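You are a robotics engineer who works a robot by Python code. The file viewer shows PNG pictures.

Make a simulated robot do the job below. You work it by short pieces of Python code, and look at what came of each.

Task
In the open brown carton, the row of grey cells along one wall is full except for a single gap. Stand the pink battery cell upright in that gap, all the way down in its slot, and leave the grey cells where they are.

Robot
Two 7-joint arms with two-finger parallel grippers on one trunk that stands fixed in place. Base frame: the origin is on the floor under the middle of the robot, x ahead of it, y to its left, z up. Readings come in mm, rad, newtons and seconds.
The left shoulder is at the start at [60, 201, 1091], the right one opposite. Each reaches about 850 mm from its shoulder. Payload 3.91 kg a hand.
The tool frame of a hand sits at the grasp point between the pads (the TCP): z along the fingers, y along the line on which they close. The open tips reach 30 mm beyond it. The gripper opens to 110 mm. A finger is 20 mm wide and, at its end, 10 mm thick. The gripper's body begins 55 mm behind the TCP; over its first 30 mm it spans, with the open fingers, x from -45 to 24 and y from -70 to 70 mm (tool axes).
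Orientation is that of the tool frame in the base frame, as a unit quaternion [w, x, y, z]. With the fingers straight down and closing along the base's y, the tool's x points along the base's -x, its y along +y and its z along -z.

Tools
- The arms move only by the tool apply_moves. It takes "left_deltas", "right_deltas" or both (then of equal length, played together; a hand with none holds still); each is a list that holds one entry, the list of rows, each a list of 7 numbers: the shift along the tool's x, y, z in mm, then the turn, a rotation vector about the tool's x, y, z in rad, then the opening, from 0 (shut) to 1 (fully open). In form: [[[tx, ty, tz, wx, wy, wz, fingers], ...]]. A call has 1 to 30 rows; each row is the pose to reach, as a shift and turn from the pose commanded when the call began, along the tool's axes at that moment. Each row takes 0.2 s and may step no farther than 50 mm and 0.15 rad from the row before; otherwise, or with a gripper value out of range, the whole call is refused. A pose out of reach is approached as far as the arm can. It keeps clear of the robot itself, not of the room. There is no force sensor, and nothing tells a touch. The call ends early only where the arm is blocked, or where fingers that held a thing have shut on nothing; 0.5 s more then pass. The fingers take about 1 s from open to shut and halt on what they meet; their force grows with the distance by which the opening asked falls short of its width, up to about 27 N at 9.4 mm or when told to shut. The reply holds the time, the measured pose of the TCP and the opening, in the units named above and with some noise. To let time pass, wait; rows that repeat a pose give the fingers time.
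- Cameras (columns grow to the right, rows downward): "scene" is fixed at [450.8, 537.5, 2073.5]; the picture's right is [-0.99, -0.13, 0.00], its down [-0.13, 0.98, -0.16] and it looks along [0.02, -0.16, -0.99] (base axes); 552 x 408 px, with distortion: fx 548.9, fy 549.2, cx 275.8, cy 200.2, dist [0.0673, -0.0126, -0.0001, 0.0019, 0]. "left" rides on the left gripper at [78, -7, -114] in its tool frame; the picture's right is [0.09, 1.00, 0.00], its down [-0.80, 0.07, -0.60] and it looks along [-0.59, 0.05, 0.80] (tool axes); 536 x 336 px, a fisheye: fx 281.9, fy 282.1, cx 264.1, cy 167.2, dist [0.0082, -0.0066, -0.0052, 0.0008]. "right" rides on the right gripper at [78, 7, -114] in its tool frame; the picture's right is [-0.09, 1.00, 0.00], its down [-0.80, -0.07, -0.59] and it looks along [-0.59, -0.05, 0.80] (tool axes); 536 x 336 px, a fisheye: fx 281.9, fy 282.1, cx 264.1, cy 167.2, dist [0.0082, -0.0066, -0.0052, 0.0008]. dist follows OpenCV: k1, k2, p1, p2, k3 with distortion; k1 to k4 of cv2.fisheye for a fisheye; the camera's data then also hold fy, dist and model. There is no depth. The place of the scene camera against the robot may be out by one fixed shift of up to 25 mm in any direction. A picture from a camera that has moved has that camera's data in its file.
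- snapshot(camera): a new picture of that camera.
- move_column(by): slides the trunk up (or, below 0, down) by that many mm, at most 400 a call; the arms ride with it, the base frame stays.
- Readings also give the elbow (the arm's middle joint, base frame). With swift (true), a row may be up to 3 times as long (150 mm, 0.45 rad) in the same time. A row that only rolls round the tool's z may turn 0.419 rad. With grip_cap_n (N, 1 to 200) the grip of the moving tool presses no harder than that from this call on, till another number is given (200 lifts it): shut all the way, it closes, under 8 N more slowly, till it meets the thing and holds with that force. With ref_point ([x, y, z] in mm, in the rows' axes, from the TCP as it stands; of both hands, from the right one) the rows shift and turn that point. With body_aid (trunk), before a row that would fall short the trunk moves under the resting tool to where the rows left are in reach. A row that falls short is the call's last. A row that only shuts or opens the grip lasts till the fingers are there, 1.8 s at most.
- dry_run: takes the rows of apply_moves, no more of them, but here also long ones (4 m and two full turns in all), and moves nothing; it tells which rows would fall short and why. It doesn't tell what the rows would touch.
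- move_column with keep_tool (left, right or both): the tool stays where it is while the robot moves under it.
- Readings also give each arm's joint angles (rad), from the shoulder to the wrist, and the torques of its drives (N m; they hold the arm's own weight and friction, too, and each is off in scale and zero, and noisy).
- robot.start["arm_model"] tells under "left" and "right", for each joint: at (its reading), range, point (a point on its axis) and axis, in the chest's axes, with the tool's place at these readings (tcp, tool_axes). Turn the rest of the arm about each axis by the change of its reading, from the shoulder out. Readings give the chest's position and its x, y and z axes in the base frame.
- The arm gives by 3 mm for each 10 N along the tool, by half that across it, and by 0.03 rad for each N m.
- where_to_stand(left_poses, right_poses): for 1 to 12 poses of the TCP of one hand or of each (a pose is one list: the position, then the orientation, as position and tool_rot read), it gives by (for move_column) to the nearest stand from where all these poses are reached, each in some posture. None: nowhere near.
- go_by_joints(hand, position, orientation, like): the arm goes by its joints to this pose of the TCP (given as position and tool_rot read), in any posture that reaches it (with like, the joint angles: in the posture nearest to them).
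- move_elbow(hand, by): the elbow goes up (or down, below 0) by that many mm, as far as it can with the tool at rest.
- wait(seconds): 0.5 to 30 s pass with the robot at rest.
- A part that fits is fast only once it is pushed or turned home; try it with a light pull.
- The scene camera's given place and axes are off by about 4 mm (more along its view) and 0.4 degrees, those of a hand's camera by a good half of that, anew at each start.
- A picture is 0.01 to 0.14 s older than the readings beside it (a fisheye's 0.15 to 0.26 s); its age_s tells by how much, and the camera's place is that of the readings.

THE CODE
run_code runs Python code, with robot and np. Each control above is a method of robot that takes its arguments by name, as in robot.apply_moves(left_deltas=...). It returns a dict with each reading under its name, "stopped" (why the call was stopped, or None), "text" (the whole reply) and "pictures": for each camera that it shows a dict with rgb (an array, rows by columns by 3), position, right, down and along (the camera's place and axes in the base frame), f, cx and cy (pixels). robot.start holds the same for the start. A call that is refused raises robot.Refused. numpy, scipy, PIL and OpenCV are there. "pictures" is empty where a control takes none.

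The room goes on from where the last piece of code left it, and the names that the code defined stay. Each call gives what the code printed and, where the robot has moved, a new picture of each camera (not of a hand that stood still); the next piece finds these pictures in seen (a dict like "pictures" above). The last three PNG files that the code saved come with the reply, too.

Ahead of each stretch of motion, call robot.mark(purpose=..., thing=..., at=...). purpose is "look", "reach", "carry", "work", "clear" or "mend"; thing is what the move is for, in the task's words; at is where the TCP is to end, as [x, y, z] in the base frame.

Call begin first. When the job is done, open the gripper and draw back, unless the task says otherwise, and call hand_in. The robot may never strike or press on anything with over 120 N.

Request:
begin()

```text
The code runs in /workdir/runs/start0.
clock: 0.0
left_position: [292.5, 449.0, 1103.2]
left_tool_rot: [-0.001, 0.0, 1.0, 0.0]
left_gripper_width: 110.1
left_joint angles: [0.475, -0.087, -0.112, 1.81, -0.318, 1.234, -0.51]
left_joint torques: [-1.27, -8.53, 1.91, -4.24, 0.11, 0.16, 0.04]
left_elbow: [34.3, 300.9, 1411.2]
right_position: [443.7, 39.9, 1046.8]
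right_tool_rot: [-0.001, 0.0, 1.0, -0.001]
right_gripper_width: 109.8
right_joint angles: [-0.51, 0.728, 0.19, 1.485, -0.431, 1.197, 0.878]
right_joint torques: [-4.07, -13.67, 1.96, -3.32, 0.08, -0.09, -0.08]
right_elbow: [256.0, -184.1, 1363.7]
trunk travel left (down, up): [-535.0, 55.0]
chest position: [1.6, 1.1, 1091.3]
chest axes: [[1.0, 0.0004, -0.0014], [-0.0004, 1.0, -0.001], [0.0014, 0.001, 1.0]]
at 0 s; pictures: scene, right, left
```

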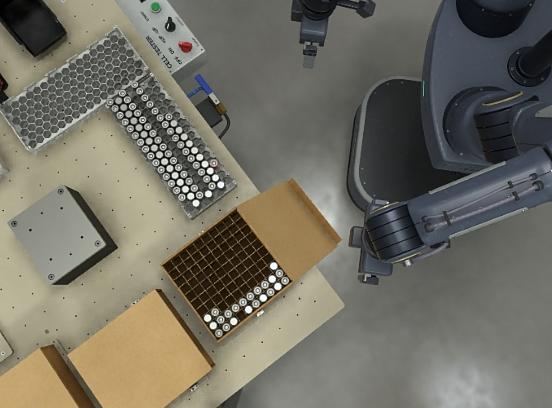

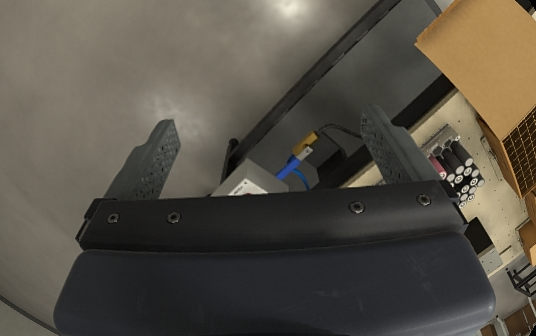

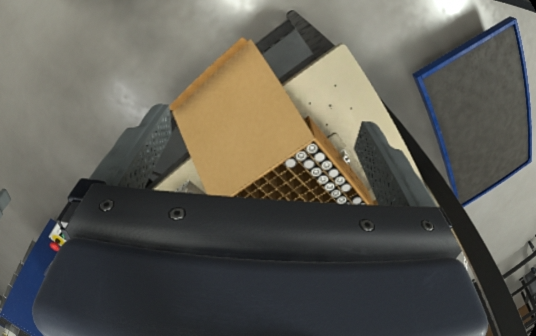

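```python
from PIL import Image
import cv2, json
S=robot.start
print(S.keys())
for k,v in S['pictures'].items():
    print(k,{a:(b if a!='rgb' else b.shape) for a,b in v.items()})
print(S['arm_model'])
def crop(p,box,s,name):
    im=Image.fromarray(p['rgb'] if isinstance(p,dict) else p).crop(box)
    im=im.resize((im.width*s,im.height*s),Image.BICUBIC); im.save(name)
P=S['pictures']
crop(P['scene'],(150,170,350,350),5,'a.png')
crop(P['scene'],(100,70,250,230),6,'b.png')
crop(P['right'],(400,100,536,230),6,'c.png')
```

```text
dict_keys(['stopped', 'text', 'clock', 'left_position', 'left_tool_rot', 'left_gripper_width', 'left_joint angles', 'left_joint torques', 'left_elbow', 'right_position', 'right_tool_rot', 'right_gripper_width', 'right_joint angles', 'right_joint torques', 'right_elbow', 'trunk travel left (down, up)', 'chest position', 'chest axes', 'pictures', 'arm_model'])
scene {'position': array([ 450.8,  537.5, 2073.5]), 'right': array([-0.9909, -0.1347,  0.    ]), 'down': array([-0.133 ,  0.9786, -0.1571]), 'along': array([ 0.0212, -0.1556, -0.9876]), 'f': 548.9, 'cx': 275.8, 'cy': 200.2, 'fy': 549.2, 'dist': array([ 0.0673, -0.0126, -0.0001,  0.0019,  0.    ]), 'model': 'radial', 'age_s': 0.093, 'rgb': (408, 552, 3)}
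right {'position': array([ 366.3,   47.1, 1160.2]), 'right': array([8.820e-02, 9.961e-01, 1.000e-04]), 'down': array([ 0.8019, -0.0711,  0.5931]), 'along': array([ 0.5909, -0.0522, -0.8051]), 'f': 281.9, 'cx': 264.1, 'cy': 167.2, 'fy': 282.1, 'dist': array([ 0.0082, -0.0066, -0.0052,  0.0008]), 'model': 'fisheye', 'age_s': 0.219, 'rgb': (336, 536, 3)}
left {'position': array([ 213.7,  441.3, 1217.9]), 'right': array([-0.0887,  0.9961, -0.0017]), 'down': array([0.8019, 0.0725, 0.5931]), 'along': array([ 0.5909,  0.0512, -0.8051]), 'f': 281.9, 'cx': 264.1, 'cy': 167.2, 'fy': 282.1, 'dist': array([ 0.0082, -0.0066, -0.0052,  0.0008]), 'model': 'fisheye', 'age_s': 0.167, 'rgb': (336, 536, 3)}
{'left': {'at': [0.47543, -0.08709, -0.11153, 1.80991, -0.3173, 1.2343, -0.50946], 'range': [[-2.25147, 2.25147], [-1.46608, 2.05949], [-2.56563, 2.56563], [0.03491, 2.6529], [-2.86234, 2.86234], [-2.00713, 2.00713], [-3.00197, 3.00197]], 'point': [[58.7, 145.3, -150.7], [58.5, 200.3, 0.5], [50.5, 231.1, 96.8], [31.9, 302.8, 321.5], [114.2, 348.8, 288.7], [289.1, 446.6, 219.1], [289.2, 446.7, 149.1]], 'axis': [[-0.0013, 0.342, 0.9397], [-0.4573, 0.8355, -0.3047], [0.0786, -0.3033, -0.9497], [-0.5531, 0.7793, -0.2947], [-0.8245, -0.461, 0.3283], [-0.488, 0.8728, 0.0], [-0.0017, -0.001, 1.0]], 'slides': [False, False, False, False, False, False, False], 'tcp': [289.5, 446.8, 14.1], 'tool_axes': [[-1.0, -0.0004, -0.0017], [-0.0004, 1.0, 0.001], [0.0017, 0.001, -1.0]]}, 'right': {'at': [-0.50894, 0.72833, 0.19007, 1.48545, -0.43057, 1.19782, 0.8772], 'range': [[-2.25147, 2.25147], [-1.46608, 2.05949], [-2.56563, 2.56563], [0.03491, 2.6529], [-2.86234, 2.86234], [-2.00713, 2.00713], [-3.00197, 3.00197]], 'point': [[58.7, -147.2, -151.0], [58.5, -202.5, 0.1], [117.3, -197.7, 82.6], [254.5, -186.3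, 275.0], [314.0, -114.8, 238.8], [440.5, 37.2, 161.8], [440.6, 37.3, 91.8]], 'axis': [[0.0013, 0.3439, -0.939], [-0.4877, 0.82, 0.2996], [0.5801, 0.0479, 0.8132], [-0.6022, 0.6974, 0.3885], [0.596, 0.7165, -0.3625], [-0.769, 0.6393, -0.0005], [0.0016, 0.0011, -1.0]], 'slides': [False, False, False, False, False, False, False], 'tcp': [440.8, 37.5, -43.2], 'tool_axes': [[-1.0, 0.0, -0.0016], [0.0, 1.0, 0.0011], [0.0016, 0.0011, -1.0]]}}
at 0 s; pictures: a.png, b.png, c.png
```

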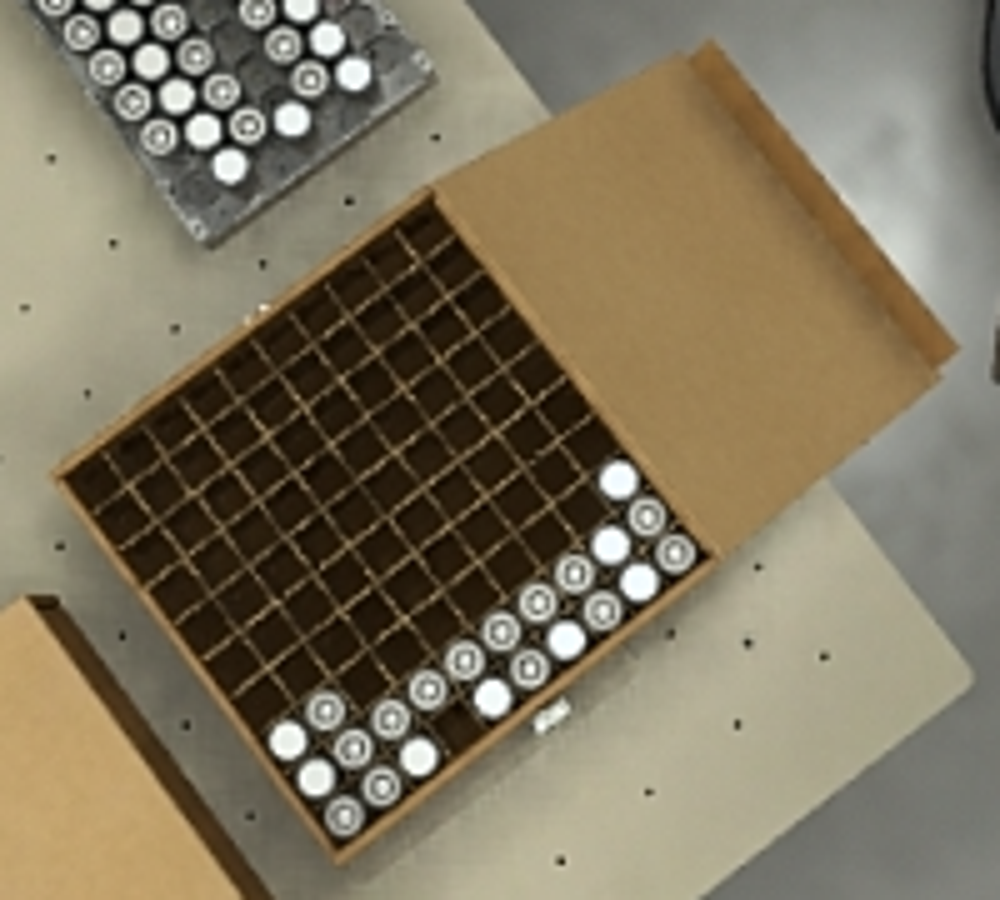

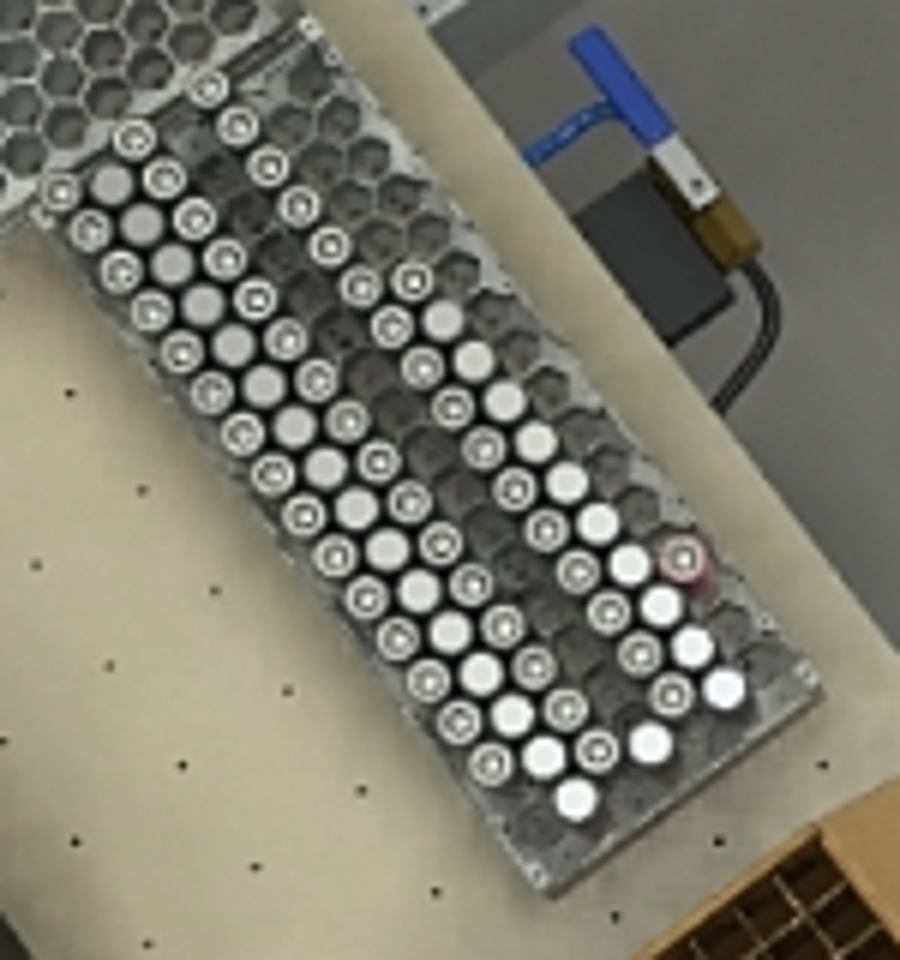

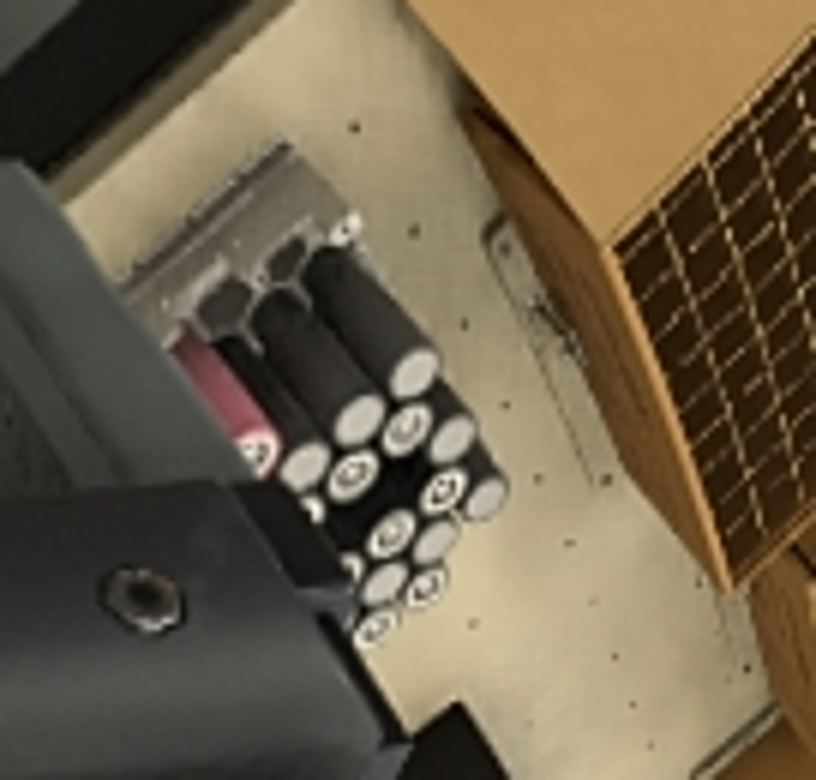

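```python
from scipy.spatial.transform import Rotation as Rot
from scipy.optimize import least_squares
def Kof(p): return np.array([[p['f'],0,p['cx']],[0,p['fy'],p['cy']],[0,0,1.]])
def Rof(p):
    R=np.array([p['right'],p['down'],p['along']],float).T
    u,s,vt=np.linalg.svd(R); return u@vt
def ray(p,uv):
    pt=np.array(uv,float).reshape(-1,1,2)
    if p['model']=='fisheye':
        x=(pt[:,0,0]-p['cx'])/p['f']; y=(pt[:,0,1]-p['cy'])/p['fy']; td=np.hypot(x,y); t=td.copy(); k=p['dist']
        for i in range(30): t=td/(1+k[0]*t**2+k[1]*t**4+k[2]*t**6+k[3]*t**8)
        s=np.sin(t)/np.maximum(td,1e-9)
        d=np.c_[x*s,y*s,np.cos(t)]
    else:
        n=cv2.undistortPoints(pt,Kof(p),np.array(p['dist']))[:,0]
        d=np.c_[n,np.ones(len(n))]; d/=np.linalg.norm(d,axis=1)[:,None]
    d=d@Rof(p).T
    return d[0] if np.ndim(uv)==1 else d
def proj(p,X):
    Xa=np.atleast_2d(np.array(X,float)); c=(Xa-p['position'])@Rof(p)
    if p['model']=='fisheye':
        r=np.hypot(c[:,0],c[:,1]); t=np.arctan2(r,c[:,2]); k=p['dist']
        td=t*(1+k[0]*t**2+k[1]*t**4+k[2]*t**6+k[3]*t**8)
        o=np.c_[p['cx']+p['f']*td*c[:,0]/np.maximum(r,1e-9),p['cy']+p['fy']*td*c[:,1]/np.maximum(r,1e-9)]
    else:
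        o=cv2.projectPoints(c,np.zeros(3),np.zeros(3),Kof(p),np.array(p['dist']))[0][:,0]
    return o[0] if np.ndim(X)==1 else o
def atz(p,uv,z):
    d=ray(p,uv); o=np.array(p['position'])
    return o+d*((z-o[2])/d[...,2])[...,None] if d.ndim>1 else o+d*(z-o[2])/d[2]
def tri(obs):
    A=np.zeros((3,3));b=np.zeros(3)
    for p,uv in obs:
        d=ray(p,uv);M=np.eye(3)-np.outer(d,d);A+=M;b+=M@p['position']
    X=np.linalg.solve(A,b)
    return X,[np.round(proj(p,X)-np.array(uv),1) for p,uv in obs]
sc,rc,lc=P['scene'],P['right'],P['left']
f=lambda x,y,box,s:(box[0]+x/s-.5,box[1]+y/s-.5)
B=(100,70);C=(400,100);A=(150,170)
print('pink',tri([(sc,f(682,558,B,6)),(rc,f(255,455,C,6))]))
print('c1',tri([(sc,f(692,647,B,6)),(rc,f(305,465,C,6))]))
print('c2',tri([(sc,f(723,689,B,6)),(rc,f(360,420,C,6))]))
print('c3',tri([(sc,f(651,744,B,6)),(rc,f(413,373,C,6))]))
print('corner',tri([(sc,f(432,188,A,5)),(rc,f(607,248,C,6))]))
print('corner2',tri([(sc,f(54,474,A,5)),(rc,f(730,592,C,6))]))
crop(lc,(220,100,380,220),6,'a.png')
crop(rc,(400,0,536,240),4,'b.png')
```

```text
pink (array([620.35245248, 287.60999762, 876.11661562]), [array([2.4, 2.2]), array([-2.7,  4. ])])
c1 (array([620.39046615, 313.75446401, 870.85255694]), [array([-0.8, -0.7]), array([ 0.8, -1.2])])
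c2 (array([606.94979407, 327.75865723, 870.69905152]), [array([-0.9, -0.8]), array([ 0.9, -1.4])])
c3 (array([621.26334517, 355.84584952, 852.22558703]), [array([3.8, 2.9]), array([-3.2,  5.4])])
corner (array([555.6509681 , 379.45797906, 886.07902133]), [array([2.1, 1.3]), array([-1.6,  3.1])])
corner2 (array([697.07767941, 524.97585021, 883.55259127]), [array([2.7, 2. ]), array([-1.9,  3. ])])
at 0 s; pictures: a.png, b.png
```

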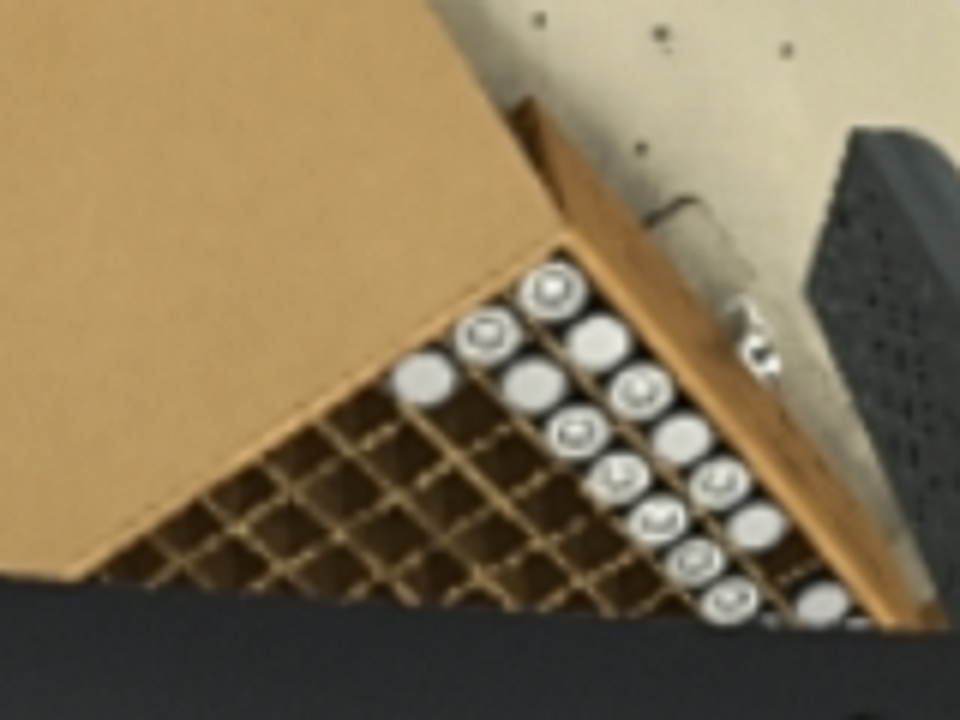

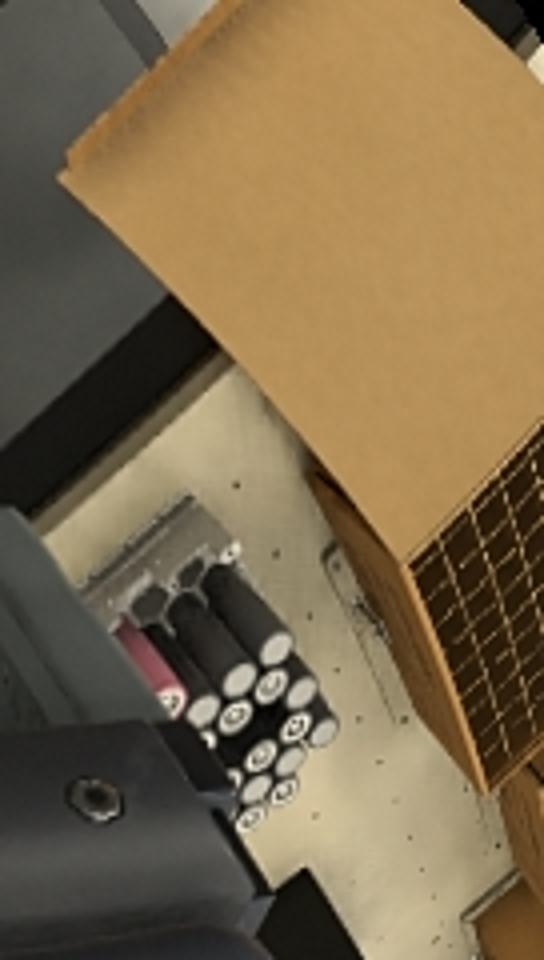

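```python
L=(220,100)
obs={
'pink':[('s',f(682,558,B,6)),('r',f(255,455,C,6))],
'c1':[('s',f(660,605,B,6)),('r',f(305,465,C,6))],
'c2':[('s',f(692,647,B,6)),('r',f(360,420,C,6))],
'c3':[('s',f(723,689,B,6)),('r',f(413,373,C,6))],
'c4':[('s',f(671,695,B,6)),('r',f(406,428,C,6))],
'c5':[('s',f(651,744,B,6)),('r',f(452,437,C,6))],
'c6':[('s',f(576,799,B,6)),('r',f(485,497,C,6))],
'k1':[('s',f(432,188,A,5)),('r',f(607,248,C,6))],
'k2':[('s',f(54,474,A,5)),('r',f(730,592,C,6))],
'k3':[('s',f(720,557,A,5)),('l',f(567,230,L,6))],
'g0':[('s',f(676,553,A,5)),('l',f(553,289,L,6))],
'g1':[('s',f(639,582,A,5)),('l',f(597,341,L,6))],
'g2':[('s',f(603,611,A,5)),('l',f(641,390,L,6))],
'g3':[('s',f(566,640,A,5)),('l',f(682,437,L,6))],
'g4':[('s',f(529,669,A,5)),('l',f(719,482,L,6))],
'g5':[('s',f(492,698,A,5)),('l',f(756,526,L,6))],
'g7':[('s',f(419,757,A,5)),('l',f(823,603,L,6))],
'h0':[('s',f(647,517,A,5)),('l',f(487,334,L,6))],
'i0':[('s',f(619,480,A,5)),('l',f(422,379,L,6))],
'h6':[('s',f(427,690,A,5)),('l',f(728,600,L,6))],
}
def cams(sh):
    s=dict(sc); s['position']=sc['position']+sh
    return {'s':s,'r':rc,'l':lc}
def res(sh):
    c=cams(sh);o=[]
    for k,v in obs.items():
        ob=[(c[a],b) for a,b in v];X,_=tri(ob)
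        for p,uv in ob:o+=list(proj(p,X)-uv)
    return np.r_[o,sh/15]
r=least_squares(res,np.zeros(3));print(r.x)
c=cams(r.x);X0={}
for k,v in obs.items():
    X,e=tri([(c[a],b) for a,b in v]);X0[k]=X;print(k,X.round(1),e)
sc2=c['s']
```

```text
[-8.68709163 10.17710398 -4.95349089]
pink [617.4 293.8 871.6] [array([0.1, 0.1]), array([-0.2,  0.2])]
c1 [622.8 312.4 871.2] [array([0.1, 0.1]), array([-0.1,  0.2])]
c2 [609.  326.3 871.3] [array([-0., -0.]), array([ 0., -0.])]
c3 [595.6 340.1 870.7] [array([-0.1, -0.1]), array([ 0.1, -0.2])]
c4 [614.  345.1 870.6] [array([0., 0.]), array([-0.,  0.])]
c5 [618.6 364.2 870.8] [array([-0., -0.]), array([ 0. , -0.1])]
c6 [642.5 388.3 870.8] [array([0.1, 0. ]), array([-0. ,  0.1])]
k1 [552.8 387.1 881. ] [array([-0.3, -0.2]), array([ 0.3, -0.5])]
k2 [694. 532. 880.] [array([0.2, 0.2]), array([-0.2,  0.3])]
k3 [406.4 528.5 876.8] [array([0. , 0.1]), array([-0.1,  0. ])]
g0 [425.3 529.2 873. ] [array([0., 0.]), array([-0.,  0.])]
g1 [439.5 543.4 872.6] [array([-0., -0.]), array([ 0.1, -0. ])]
g2 [453.2 557.8 873. ] [array([0., 0.]), array([-0.,  0.])]
g3 [467.2 572.1 872.9] [array([0. , 0.1]), array([-0.1,  0. ])]
g4 [481.2 586.2 872.9] [array([0., 0.]), array([-0.,  0.])]
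g5 [495.  600.4 873.7] [array([0. , 0.1]), array([-0.1,  0. ])]
g7 [522.2 628.8 873.9] [array([0.1, 0.2]), array([-0.2,  0.1])]
h0 [439.9 515.5 872.9] [array([-0. , -0.1]), array([ 0.1, -0. ])]
i0 [454.  501.3 874.1] [array([-0. , -0.2]), array([ 0.3, -0.1])]
h6 [523.2 600.4 873. ] [array([-0. , -0.1]), array([ 0.1, -0. ])]
at 0 s; pictures: none, as the robot has not moved
```

```python
print('lid1',tri([(sc2,f(680,55,A,5)),(rc,f(58,177,(400,0),4))]))
print('lid1',tri([(sc2,f(680,55,A,5)),(lc,(170,109))]))
print('lid2',tri([(sc2,f(940,378,A,5)),(lc,(251,39))]))
print('hole',tri([(sc2,f(436,137,A,5)),(rc,f(354,127,C,6))]))
print('hole',tri([(sc2,f(349,201,A,5)),(rc,f(414,231,C,6))]))
print('hole',tri([(sc2,f(748,643,A,5)),(lc,f(661,35,L,6))]))
print('hole',tri([(sc2,f(824,657,A,5)),(lc,f(787,50,L,6))]))
def q2R(q): return Rot.from_quat([q[1],q[2],q[3],q[0]]).as_matrix()
def R2q(R):
    q=Rot.from_matrix(R).as_quat(); return [q[3],q[0],q[1],q[2]]
def Rdown(yaw): return Rot.from_euler('z',yaw,degrees=True).as_matrix()@np.diag([-1.,1,-1])
def avg(cam,n=8):
    rs=[robot.snapshot(camera=cam) for i in range(n)]
    ps=[r['pictures'][cam] for r in rs]
    p=dict(ps[0]); p['rgb']=np.mean([q['rgb'] for q in ps],0).round().astype(np.uint8)
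    for k in ['position','right','down','along']: p[k]=np.mean([q[k] for q in ps],0)
    p['rs']=rs
    return p
l0=avg('left'); s0=avg('scene')
print(l0['rs'][0]['text'], l0['rs'][0].keys())
print([r['pictures']['left']['position'] for r in l0['rs']])
crop(l0,(60,80,460,240),3,'a.png')
crop(s0,(270,0,400,100),6,'b.png')
print(robot.where_to_stand(left_poses=[[614,291,890]+R2q(Rdown(45)),[614,291,990]+R2q(Rdown(45)),[506,612,910]+R2q(Rdown(45)),[506,612,990]+R2q(Rdown(45))])['text'])
```

```text
lid1 (array([453.95005061, 284.54078402, 730.9564337 ]), [array([-0.1, -0.1]), array([ 0.1, -0.2])])
lid1 (array([452.45340356, 278.53361841, 722.03434387]), [array([ 0.7, -1.6]), array([2.1, 0.5])])
lid2 (array([306.26064918, 425.61930034, 721.32192262]), [array([0. , 0.1]), array([-0.2,  0. ])])
hole (array([561.04394078, 352.78089546, 803.50442268]), [array([-0.1, -0.1]), array([ 0.1, -0.1])])
hole (array([596.47035086, 388.19845376, 803.3272556 ]), [array([0., 0.]), array([-0.,  0.])])
hole (array([386.58133892, 563.63515348, 798.65740619]), [array([0., 0.]), array([-0.,  0.])])
hole (array([355.19092818, 566.86738625, 879.42055081]), [array([0.9, 1.5]), array([-2.4,  1.2])])
taken dict_keys(['stopped', 'text', 'taken', 'pictures'])
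[array([ 213.7,  441.3, 1217.9]), array([ 213.7,  441.3, 1217.9]), array([ 213.7,  441.3, 1217.9]), array([ 213.7,  441.3, 1217.9]), array([ 213.7,  441.3, 1217.9]), array([ 213.7,  441.3, 1217.9]), array([ 213.7,  441.3, 1217.9]), array([ 213.7,  441.3, 1217.9])]
by: 0.0
at 0 s; pictures: scene, a.png, b.png
```

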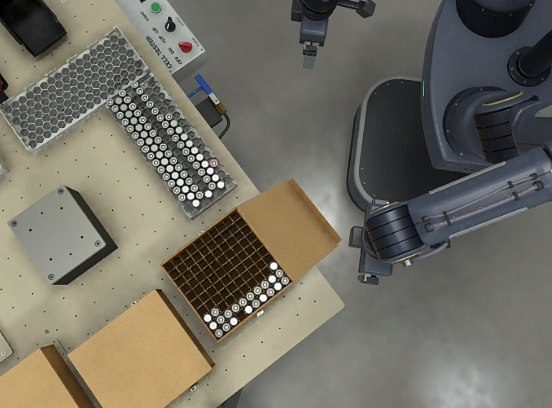

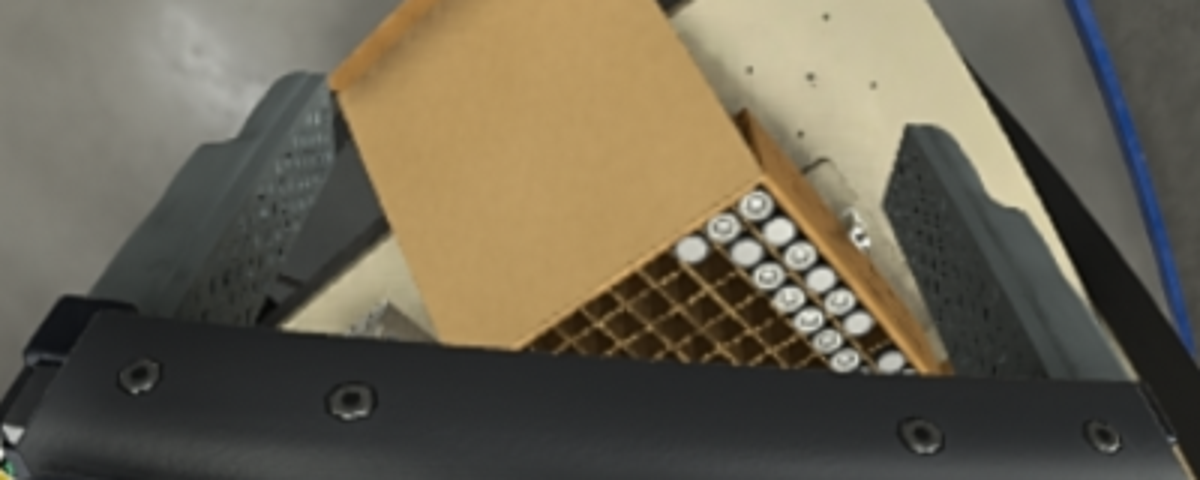

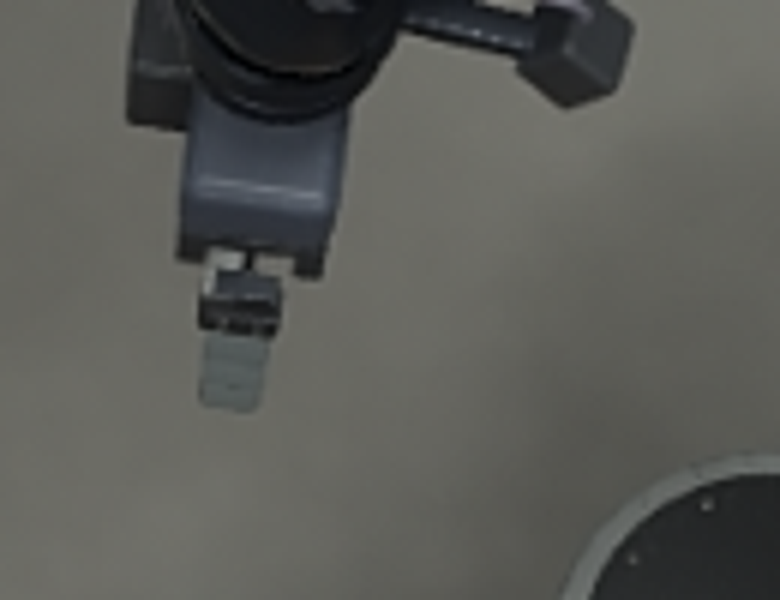

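```python
cmd={'p':np.array([292.1,448.6,1103.6]),'R':Rdown(0),'g':1.0}
def mkrows(pts):
    rows=[]
    for p,R,g in pts:
        rows.append([*(cmd['R'].T@(np.array(p)-cmd['p'])),*Rot.from_matrix(cmd['R'].T@R).as_rotvec(),g])
    return [[[float(x) for x in r] for r in rows]]
def play(pts,**kw):
    r=robot.apply_moves(left_deltas=mkrows(pts),**kw)
    cmd['p']=np.array(pts[-1][0],float);cmd['R']=pts[-1][1];cmd['g']=pts[-1][2]
    print('stopped',r['stopped'],'cmd',cmd['p'].round(1),'meas',r['left_position'],r['left_tool_rot'],'w',r['left_gripper_width'],'tq',r['left_joint torques'])
    return r
def ease(t): return t*t*(3-2*t)
def line(p,R=None,g=None,n=6):
    R=cmd['R'] if R is None else R; g=cmd['g'] if g is None else g
    rv=Rot.from_matrix(cmd['R'].T@R).as_rotvec();o=[]
    for i in range(1,n+1):
        s=ease(i/n);o.append((cmd['p']+(np.array(p)-cmd['p'])*s,cmd['R']@Rot.from_rotvec(rv*s).as_matrix(),cmd['g']+(g-cmd['g'])*s))
    return o
Rg=Rdown(45)
tgt=np.array([617.4,293.8,0])+3.8*Rg[:,0]; tgt[2]=945
n=14;pts=[];p0=cmd['p'].copy();c1=np.array([tgt[0]-20,tgt[1]+10,1040.])
for i in range(1,n+1):
    s=ease(i/n);p=(1-s)**2*p0+2*s*(1-s)*c1+s*s*tgt
    pts.append((p,Rdown(45*s),1+(36/110-1)*min(1,s*1.2)))
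print(max(np.linalg.norm(a[0]-b[0]) for a,b in zip(pts,pts[1:])))
print(robot.dry_run(left_deltas=mkrows(pts))['text'])
```

```text
50.24504293793803
every row is in reach
at 0 s; pictures: scene
```

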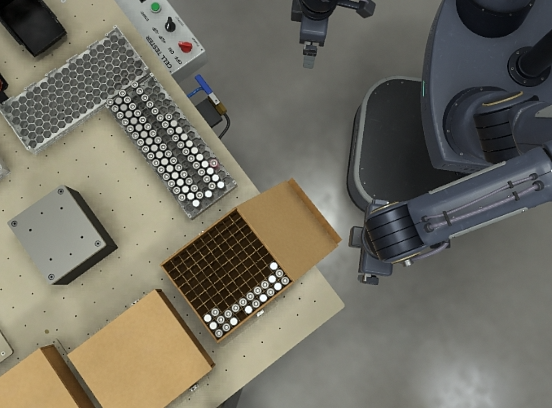

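```python
n=16;pts=[]
for i in range(1,n+1):
    s=ease(i/n);p=(1-s)**2*p0+2*s*(1-s)*c1+s*s*tgt
    pts.append((p,Rdown(45*s),1+(36/110-1)*min(1,s*1.2)))
robot.mark(purpose='reach',thing='pink battery cell',at=[float(tgt[0]),float(tgt[1]),887.])
r1=play(pts)
l1=avg('left');print({k:v for k,v in l1.items() if k not in('rgb','rs')})
print(proj(l1,X0['pink']))
crop(l1,(160,0,380,210),5,'a.png')
```

```text
stopped None cmd [614.7 291.1 945. ] meas [612.5, 289.9, 945.1] [-0.001, -0.381, 0.925, 0.001] w 36.2 tq [-6.26, -21.89, 1.63, -4.03, 0.07, 0.08, 0.03]
{'position': array([ 563.2,  229. , 1060.4]), 'right': array([-0.7658,  0.6431,  0.0056]), 'down': array([0.5189, 0.6128, 0.596 ]), 'along': array([ 0.3799,  0.4594, -0.8029]), 'f': 281.9, 'cx': 264.1, 'cy': 167.2, 'fy': 282.1, 'dist': array([ 0.0082, -0.0066, -0.0052,  0.0008]), 'model': 'fisheye', 'age_s': 0.188}
[262.94166728 105.70833801]
at 4 s; pictures: scene, left, a.png
```

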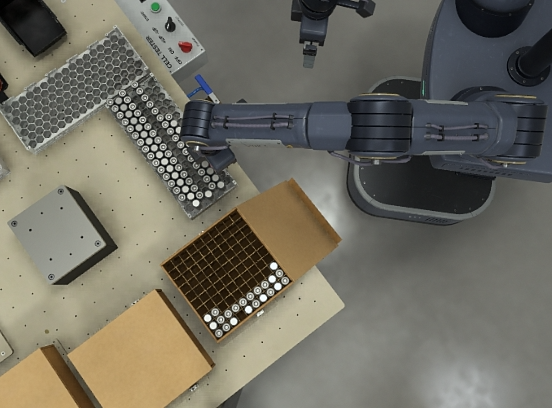

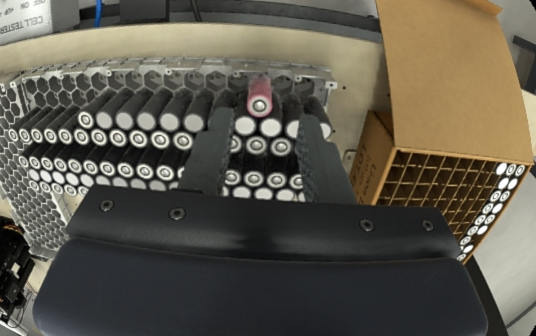

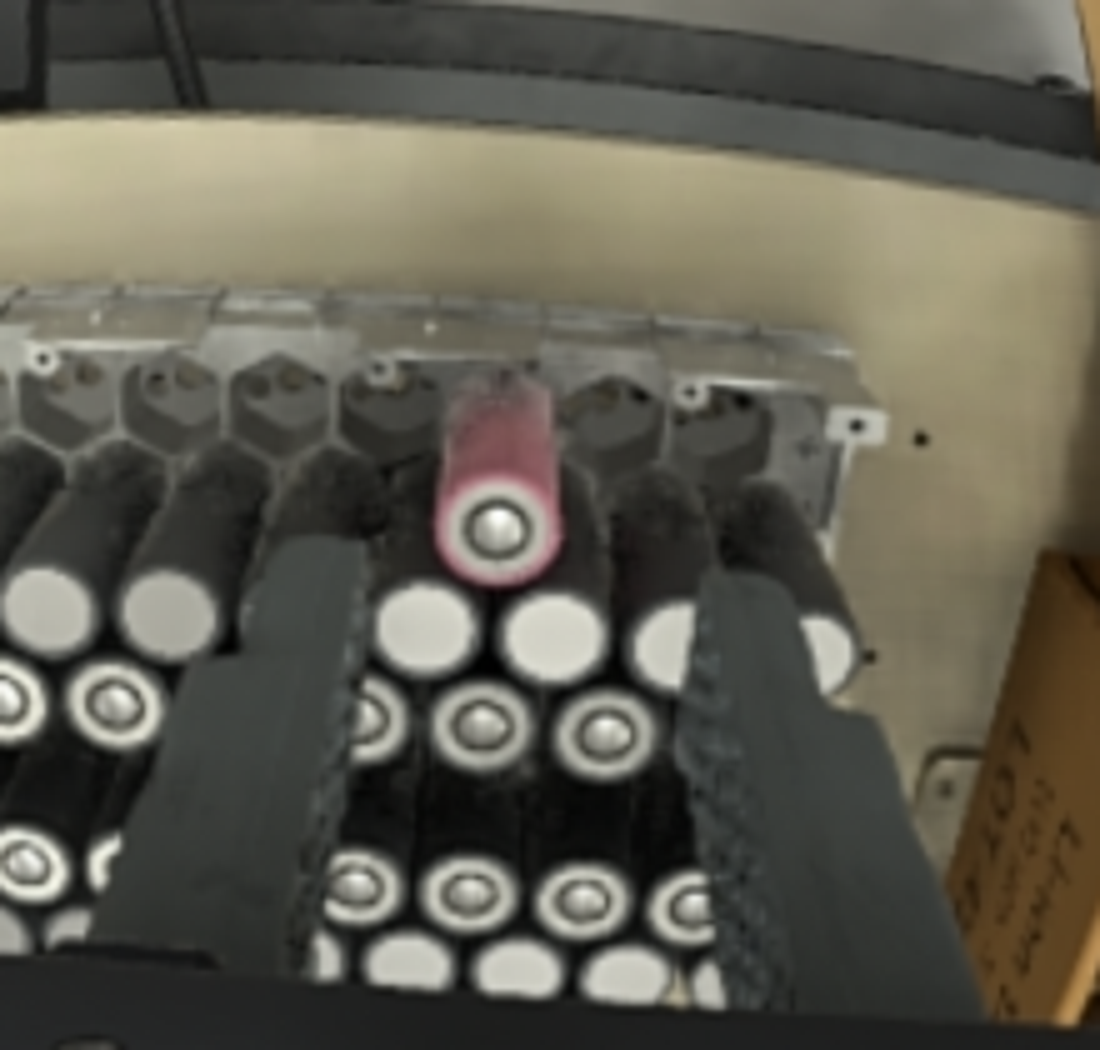

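```python
camT={'position':np.array([78.,-7,-114]),'right':np.array([0.0872,0.9962,0]),'down':np.array([-0.8010,0.0701,-0.5945]),'along':np.array([-0.5922,0.0518,0.8041]),**{k:lc[k] for k in ['f','fy','cx','cy','dist','model']}}
for p,r in[(lc,S),(l1,r1),(seen['left'],r1)]:
    R=q2R(r['left_tool_rot']);print((R.T@(p['position']-r['left_position'])).round(1),(R.T@Rof(p)).T.round(4))
print(r1['pictures'].keys())
for k,p in r1['pictures'].items(): print(k,p['position'],p['right'],p['along'])
def over(p,box,s,name,pts=(),lines=(),gain=1):
    im=np.array(Image.fromarray(p['rgb']).crop(box).resize(((box[2]-box[0])*s,(box[3]-box[1])*s),Image.BICUBIC))
    if gain!=1: im=(255*(im/255.)**(1/gain)).astype(np.uint8)
    t=lambda u:(int(round((u[0]-box[0]+.5)*s)),int(round((u[1]-box[1]+.5)*s)))
    for u in pts: cv2.drawMarker(im,t(u),(255,0,0),cv2.MARKER_CROSS,9,1)
    for l in lines:
        for a,b in zip(l,l[1:]): cv2.line(im,t(a),t(b),(0,255,0),1)
    Image.fromarray(im).save(name)
def fl(w,cam=camT): return [proj(cam,[[10,s*w/2,-10],[10,s*w/2,10],[10,s*w/2,30],[-10,s*w/2,30],[-10,s*w/2,10],[-10,s*w/2,-10]]) for s in(1,-1)]+[proj(cam,[[10,s*w/2,30],[10,s*(w/2+10),30]]) for s in(1,-1)]
over(l1,(180,80,360,210),6,'a.png',lines=fl(36.1),gain=1.5)
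over(l0,(120,90,200,190),8,'b.png',lines=fl(110),gain=1.5)
over(l0,(335,105,415,205),8,'c.png',lines=fl(110),gain=1.5)
```

```text
[  79.    -7.7 -114.5] [[ 0.0887  0.9961  0.0019]
 [-0.8007  0.0725 -0.5947]
 [-0.5925  0.0512  0.8039]]
[  78.    -8.2 -115.2] [[ 0.0907  0.9959 -0.0029]
 [-0.7993  0.0711 -0.5967]
 [-0.5941  0.0565  0.8024]]
[  78.    -8.2 -115.2] [[ 0.0907  0.9959 -0.0029]
 [-0.7993  0.0711 -0.5967]
 [-0.5941  0.0565  0.8024]]
dict_keys([])
at 4 s; pictures: a.png, b.png, c.png
```

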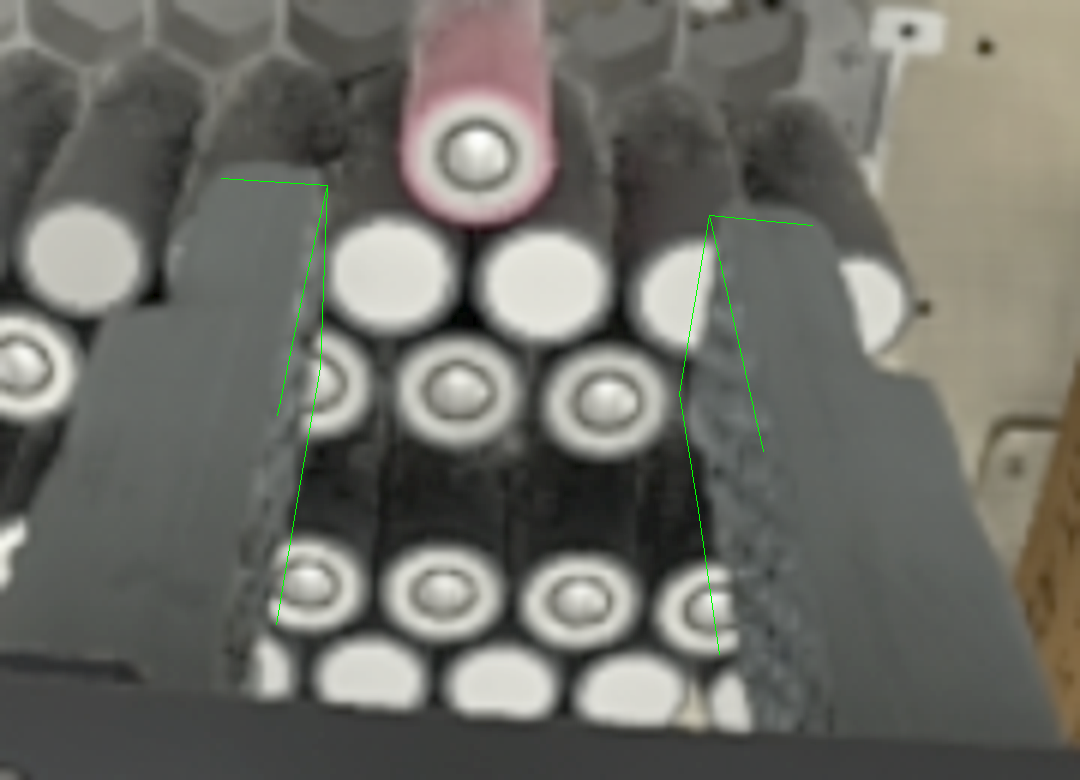

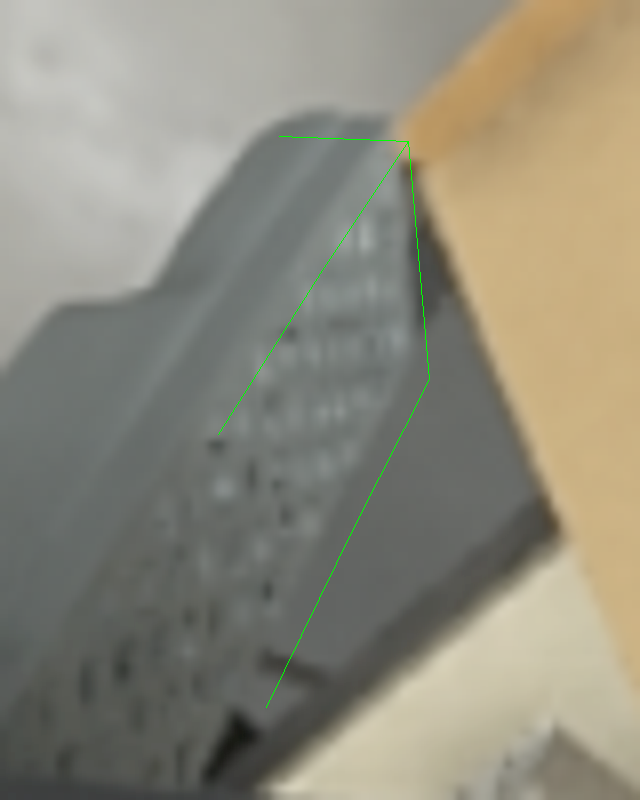

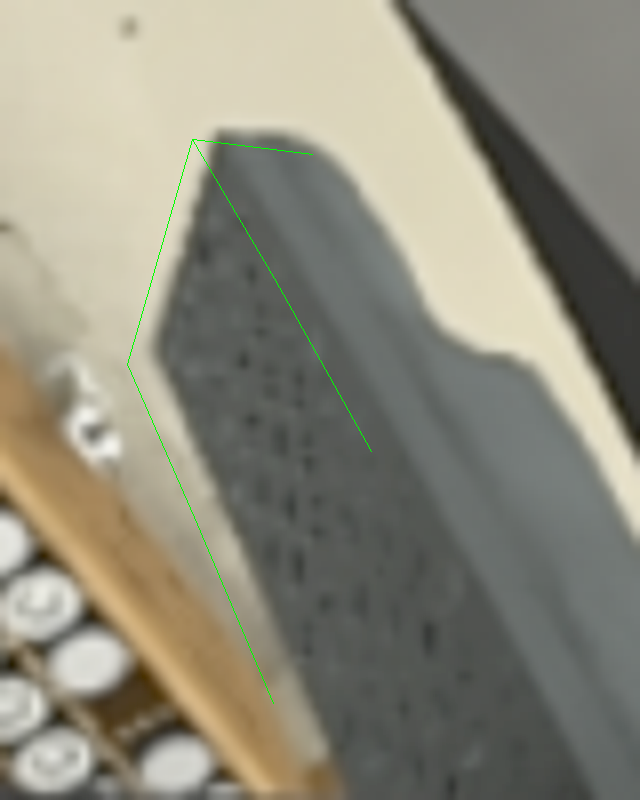

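```python
from scipy.ndimage import map_coordinates
camT.update(right=np.array([0.0884,0.9961,0]),down=np.array([-0.8008,0.0711,-0.5947]),along=np.array([-0.5924,0.0526,0.8039]),position=np.array([78.1,-6.93,-114.2]))
def toolof(p):
    R=Rof(p)@Rof(camT).T; return p['position']-R@camT['position'],R
for p in(l0,l1):
    t,R=toolof(p);print(t.round(2),Rot.from_matrix(R@Rdown(0).T).as_rotvec(degrees=True).round(2))
def samp(p,X,order=3):
    uv=proj(p,X.reshape(-1,3));im=p['rgb'].astype(float)
    return np.stack([map_coordinates(im[...,c],[uv[:,1],uv[:,0]],order=order) for c in range(3)],-1).reshape(X.shape[:-1]+(3,))
def rect(p,c,ex,ey,hw,hh,s):
    a,b=np.meshgrid(np.arange(-hw,hw,1/s),np.arange(-hh,hh,1/s))
    return np.clip(samp(p,np.array(c)+a[...,None]*ex+b[...,None]*ey),0,255).astype(np.uint8)
ey_=Rg[:,1];ex_=-Rg[:,0]
Image.fromarray(rect(l1,X0['pink']+20*ex_-40*ey_,ey_,ex_,120,70,4)).save('a.png')
Image.fromarray(rect(l1,[520,530,873],ey_,ex_,130,130,4)).save('b.png')
def disc(p,c,r0=5.5,r1=9.8,it=3):
    c=np.array(c,float);an=np.linspace(0,2*np.pi,48,endpoint=False);rr=np.arange(r0,r1,0.05)
    for k in range(it):
        X=c+np.stack([np.cos(an)[:,None]*rr,np.sin(an)[:,None]*rr,0*an[:,None]*rr],-1)
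        g=samp(p,X)[...,1];d=-np.gradient(g,axis=1);i=d.argmax(1);e=rr[i]
        q=np.c_[np.cos(an)*e,np.sin(an)*e]
        r=least_squares(lambda x:np.hypot(*(q-x[:2]).T)-x[2],[0,0,7.7],loss='cauchy',f_scale=0.25)
        c[:2]+=r.x[:2]
    return c,r.x[2],np.median(abs(r.fun))
for nm,u in[('pink',(497,527)),('n1',(426,628)),('c1',(553,637)),('m1',(482,726)),('m2',(604,734)),('a',(169,614)),('b',(48,610))]:
    print(nm,disc(l1,atz(l1,f(*u,(160,0),5),871.3)))
```

```text
[ 291.59  448.03 1103.54] [-0.11  0.11  0.02]
[613.26 289.6  946.33] [ 0.34  0.06 44.91]
pink (array([619.83467738, 292.51039011, 871.3       ]), np.float64(8.575257360204334), np.float64(0.20425681420353747))
n1 (array([638.5554342 , 297.31639171, 871.3       ]), np.float64(7.359792112959934), np.float64(0.1391902934425544))
c1 (array([624.67892272, 311.26480847, 871.3       ]), np.float64(7.44515288009025), np.float64(0.14704062517338912))
m1 (array([643.50807552, 316.11548009, 871.3       ]), np.float64(7.724351726557018), np.float64(0.12962957692676902))
m2 (array([629.53200893, 330.13920022, 871.3       ]), np.float64(7.7280589335948235), np.float64(0.16820280561412915))
a (array([666.68391852, 269.54161736, 871.3       ]), np.float64(7.3155902108228235), np.float64(0.0844005402772523))
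b (array([680.9337103, 255.6514921, 871.3      ]), np.float64(7.348500997270514), np.float64(0.14890470409047074))
at 4 s; pictures: a.png, b.png
```

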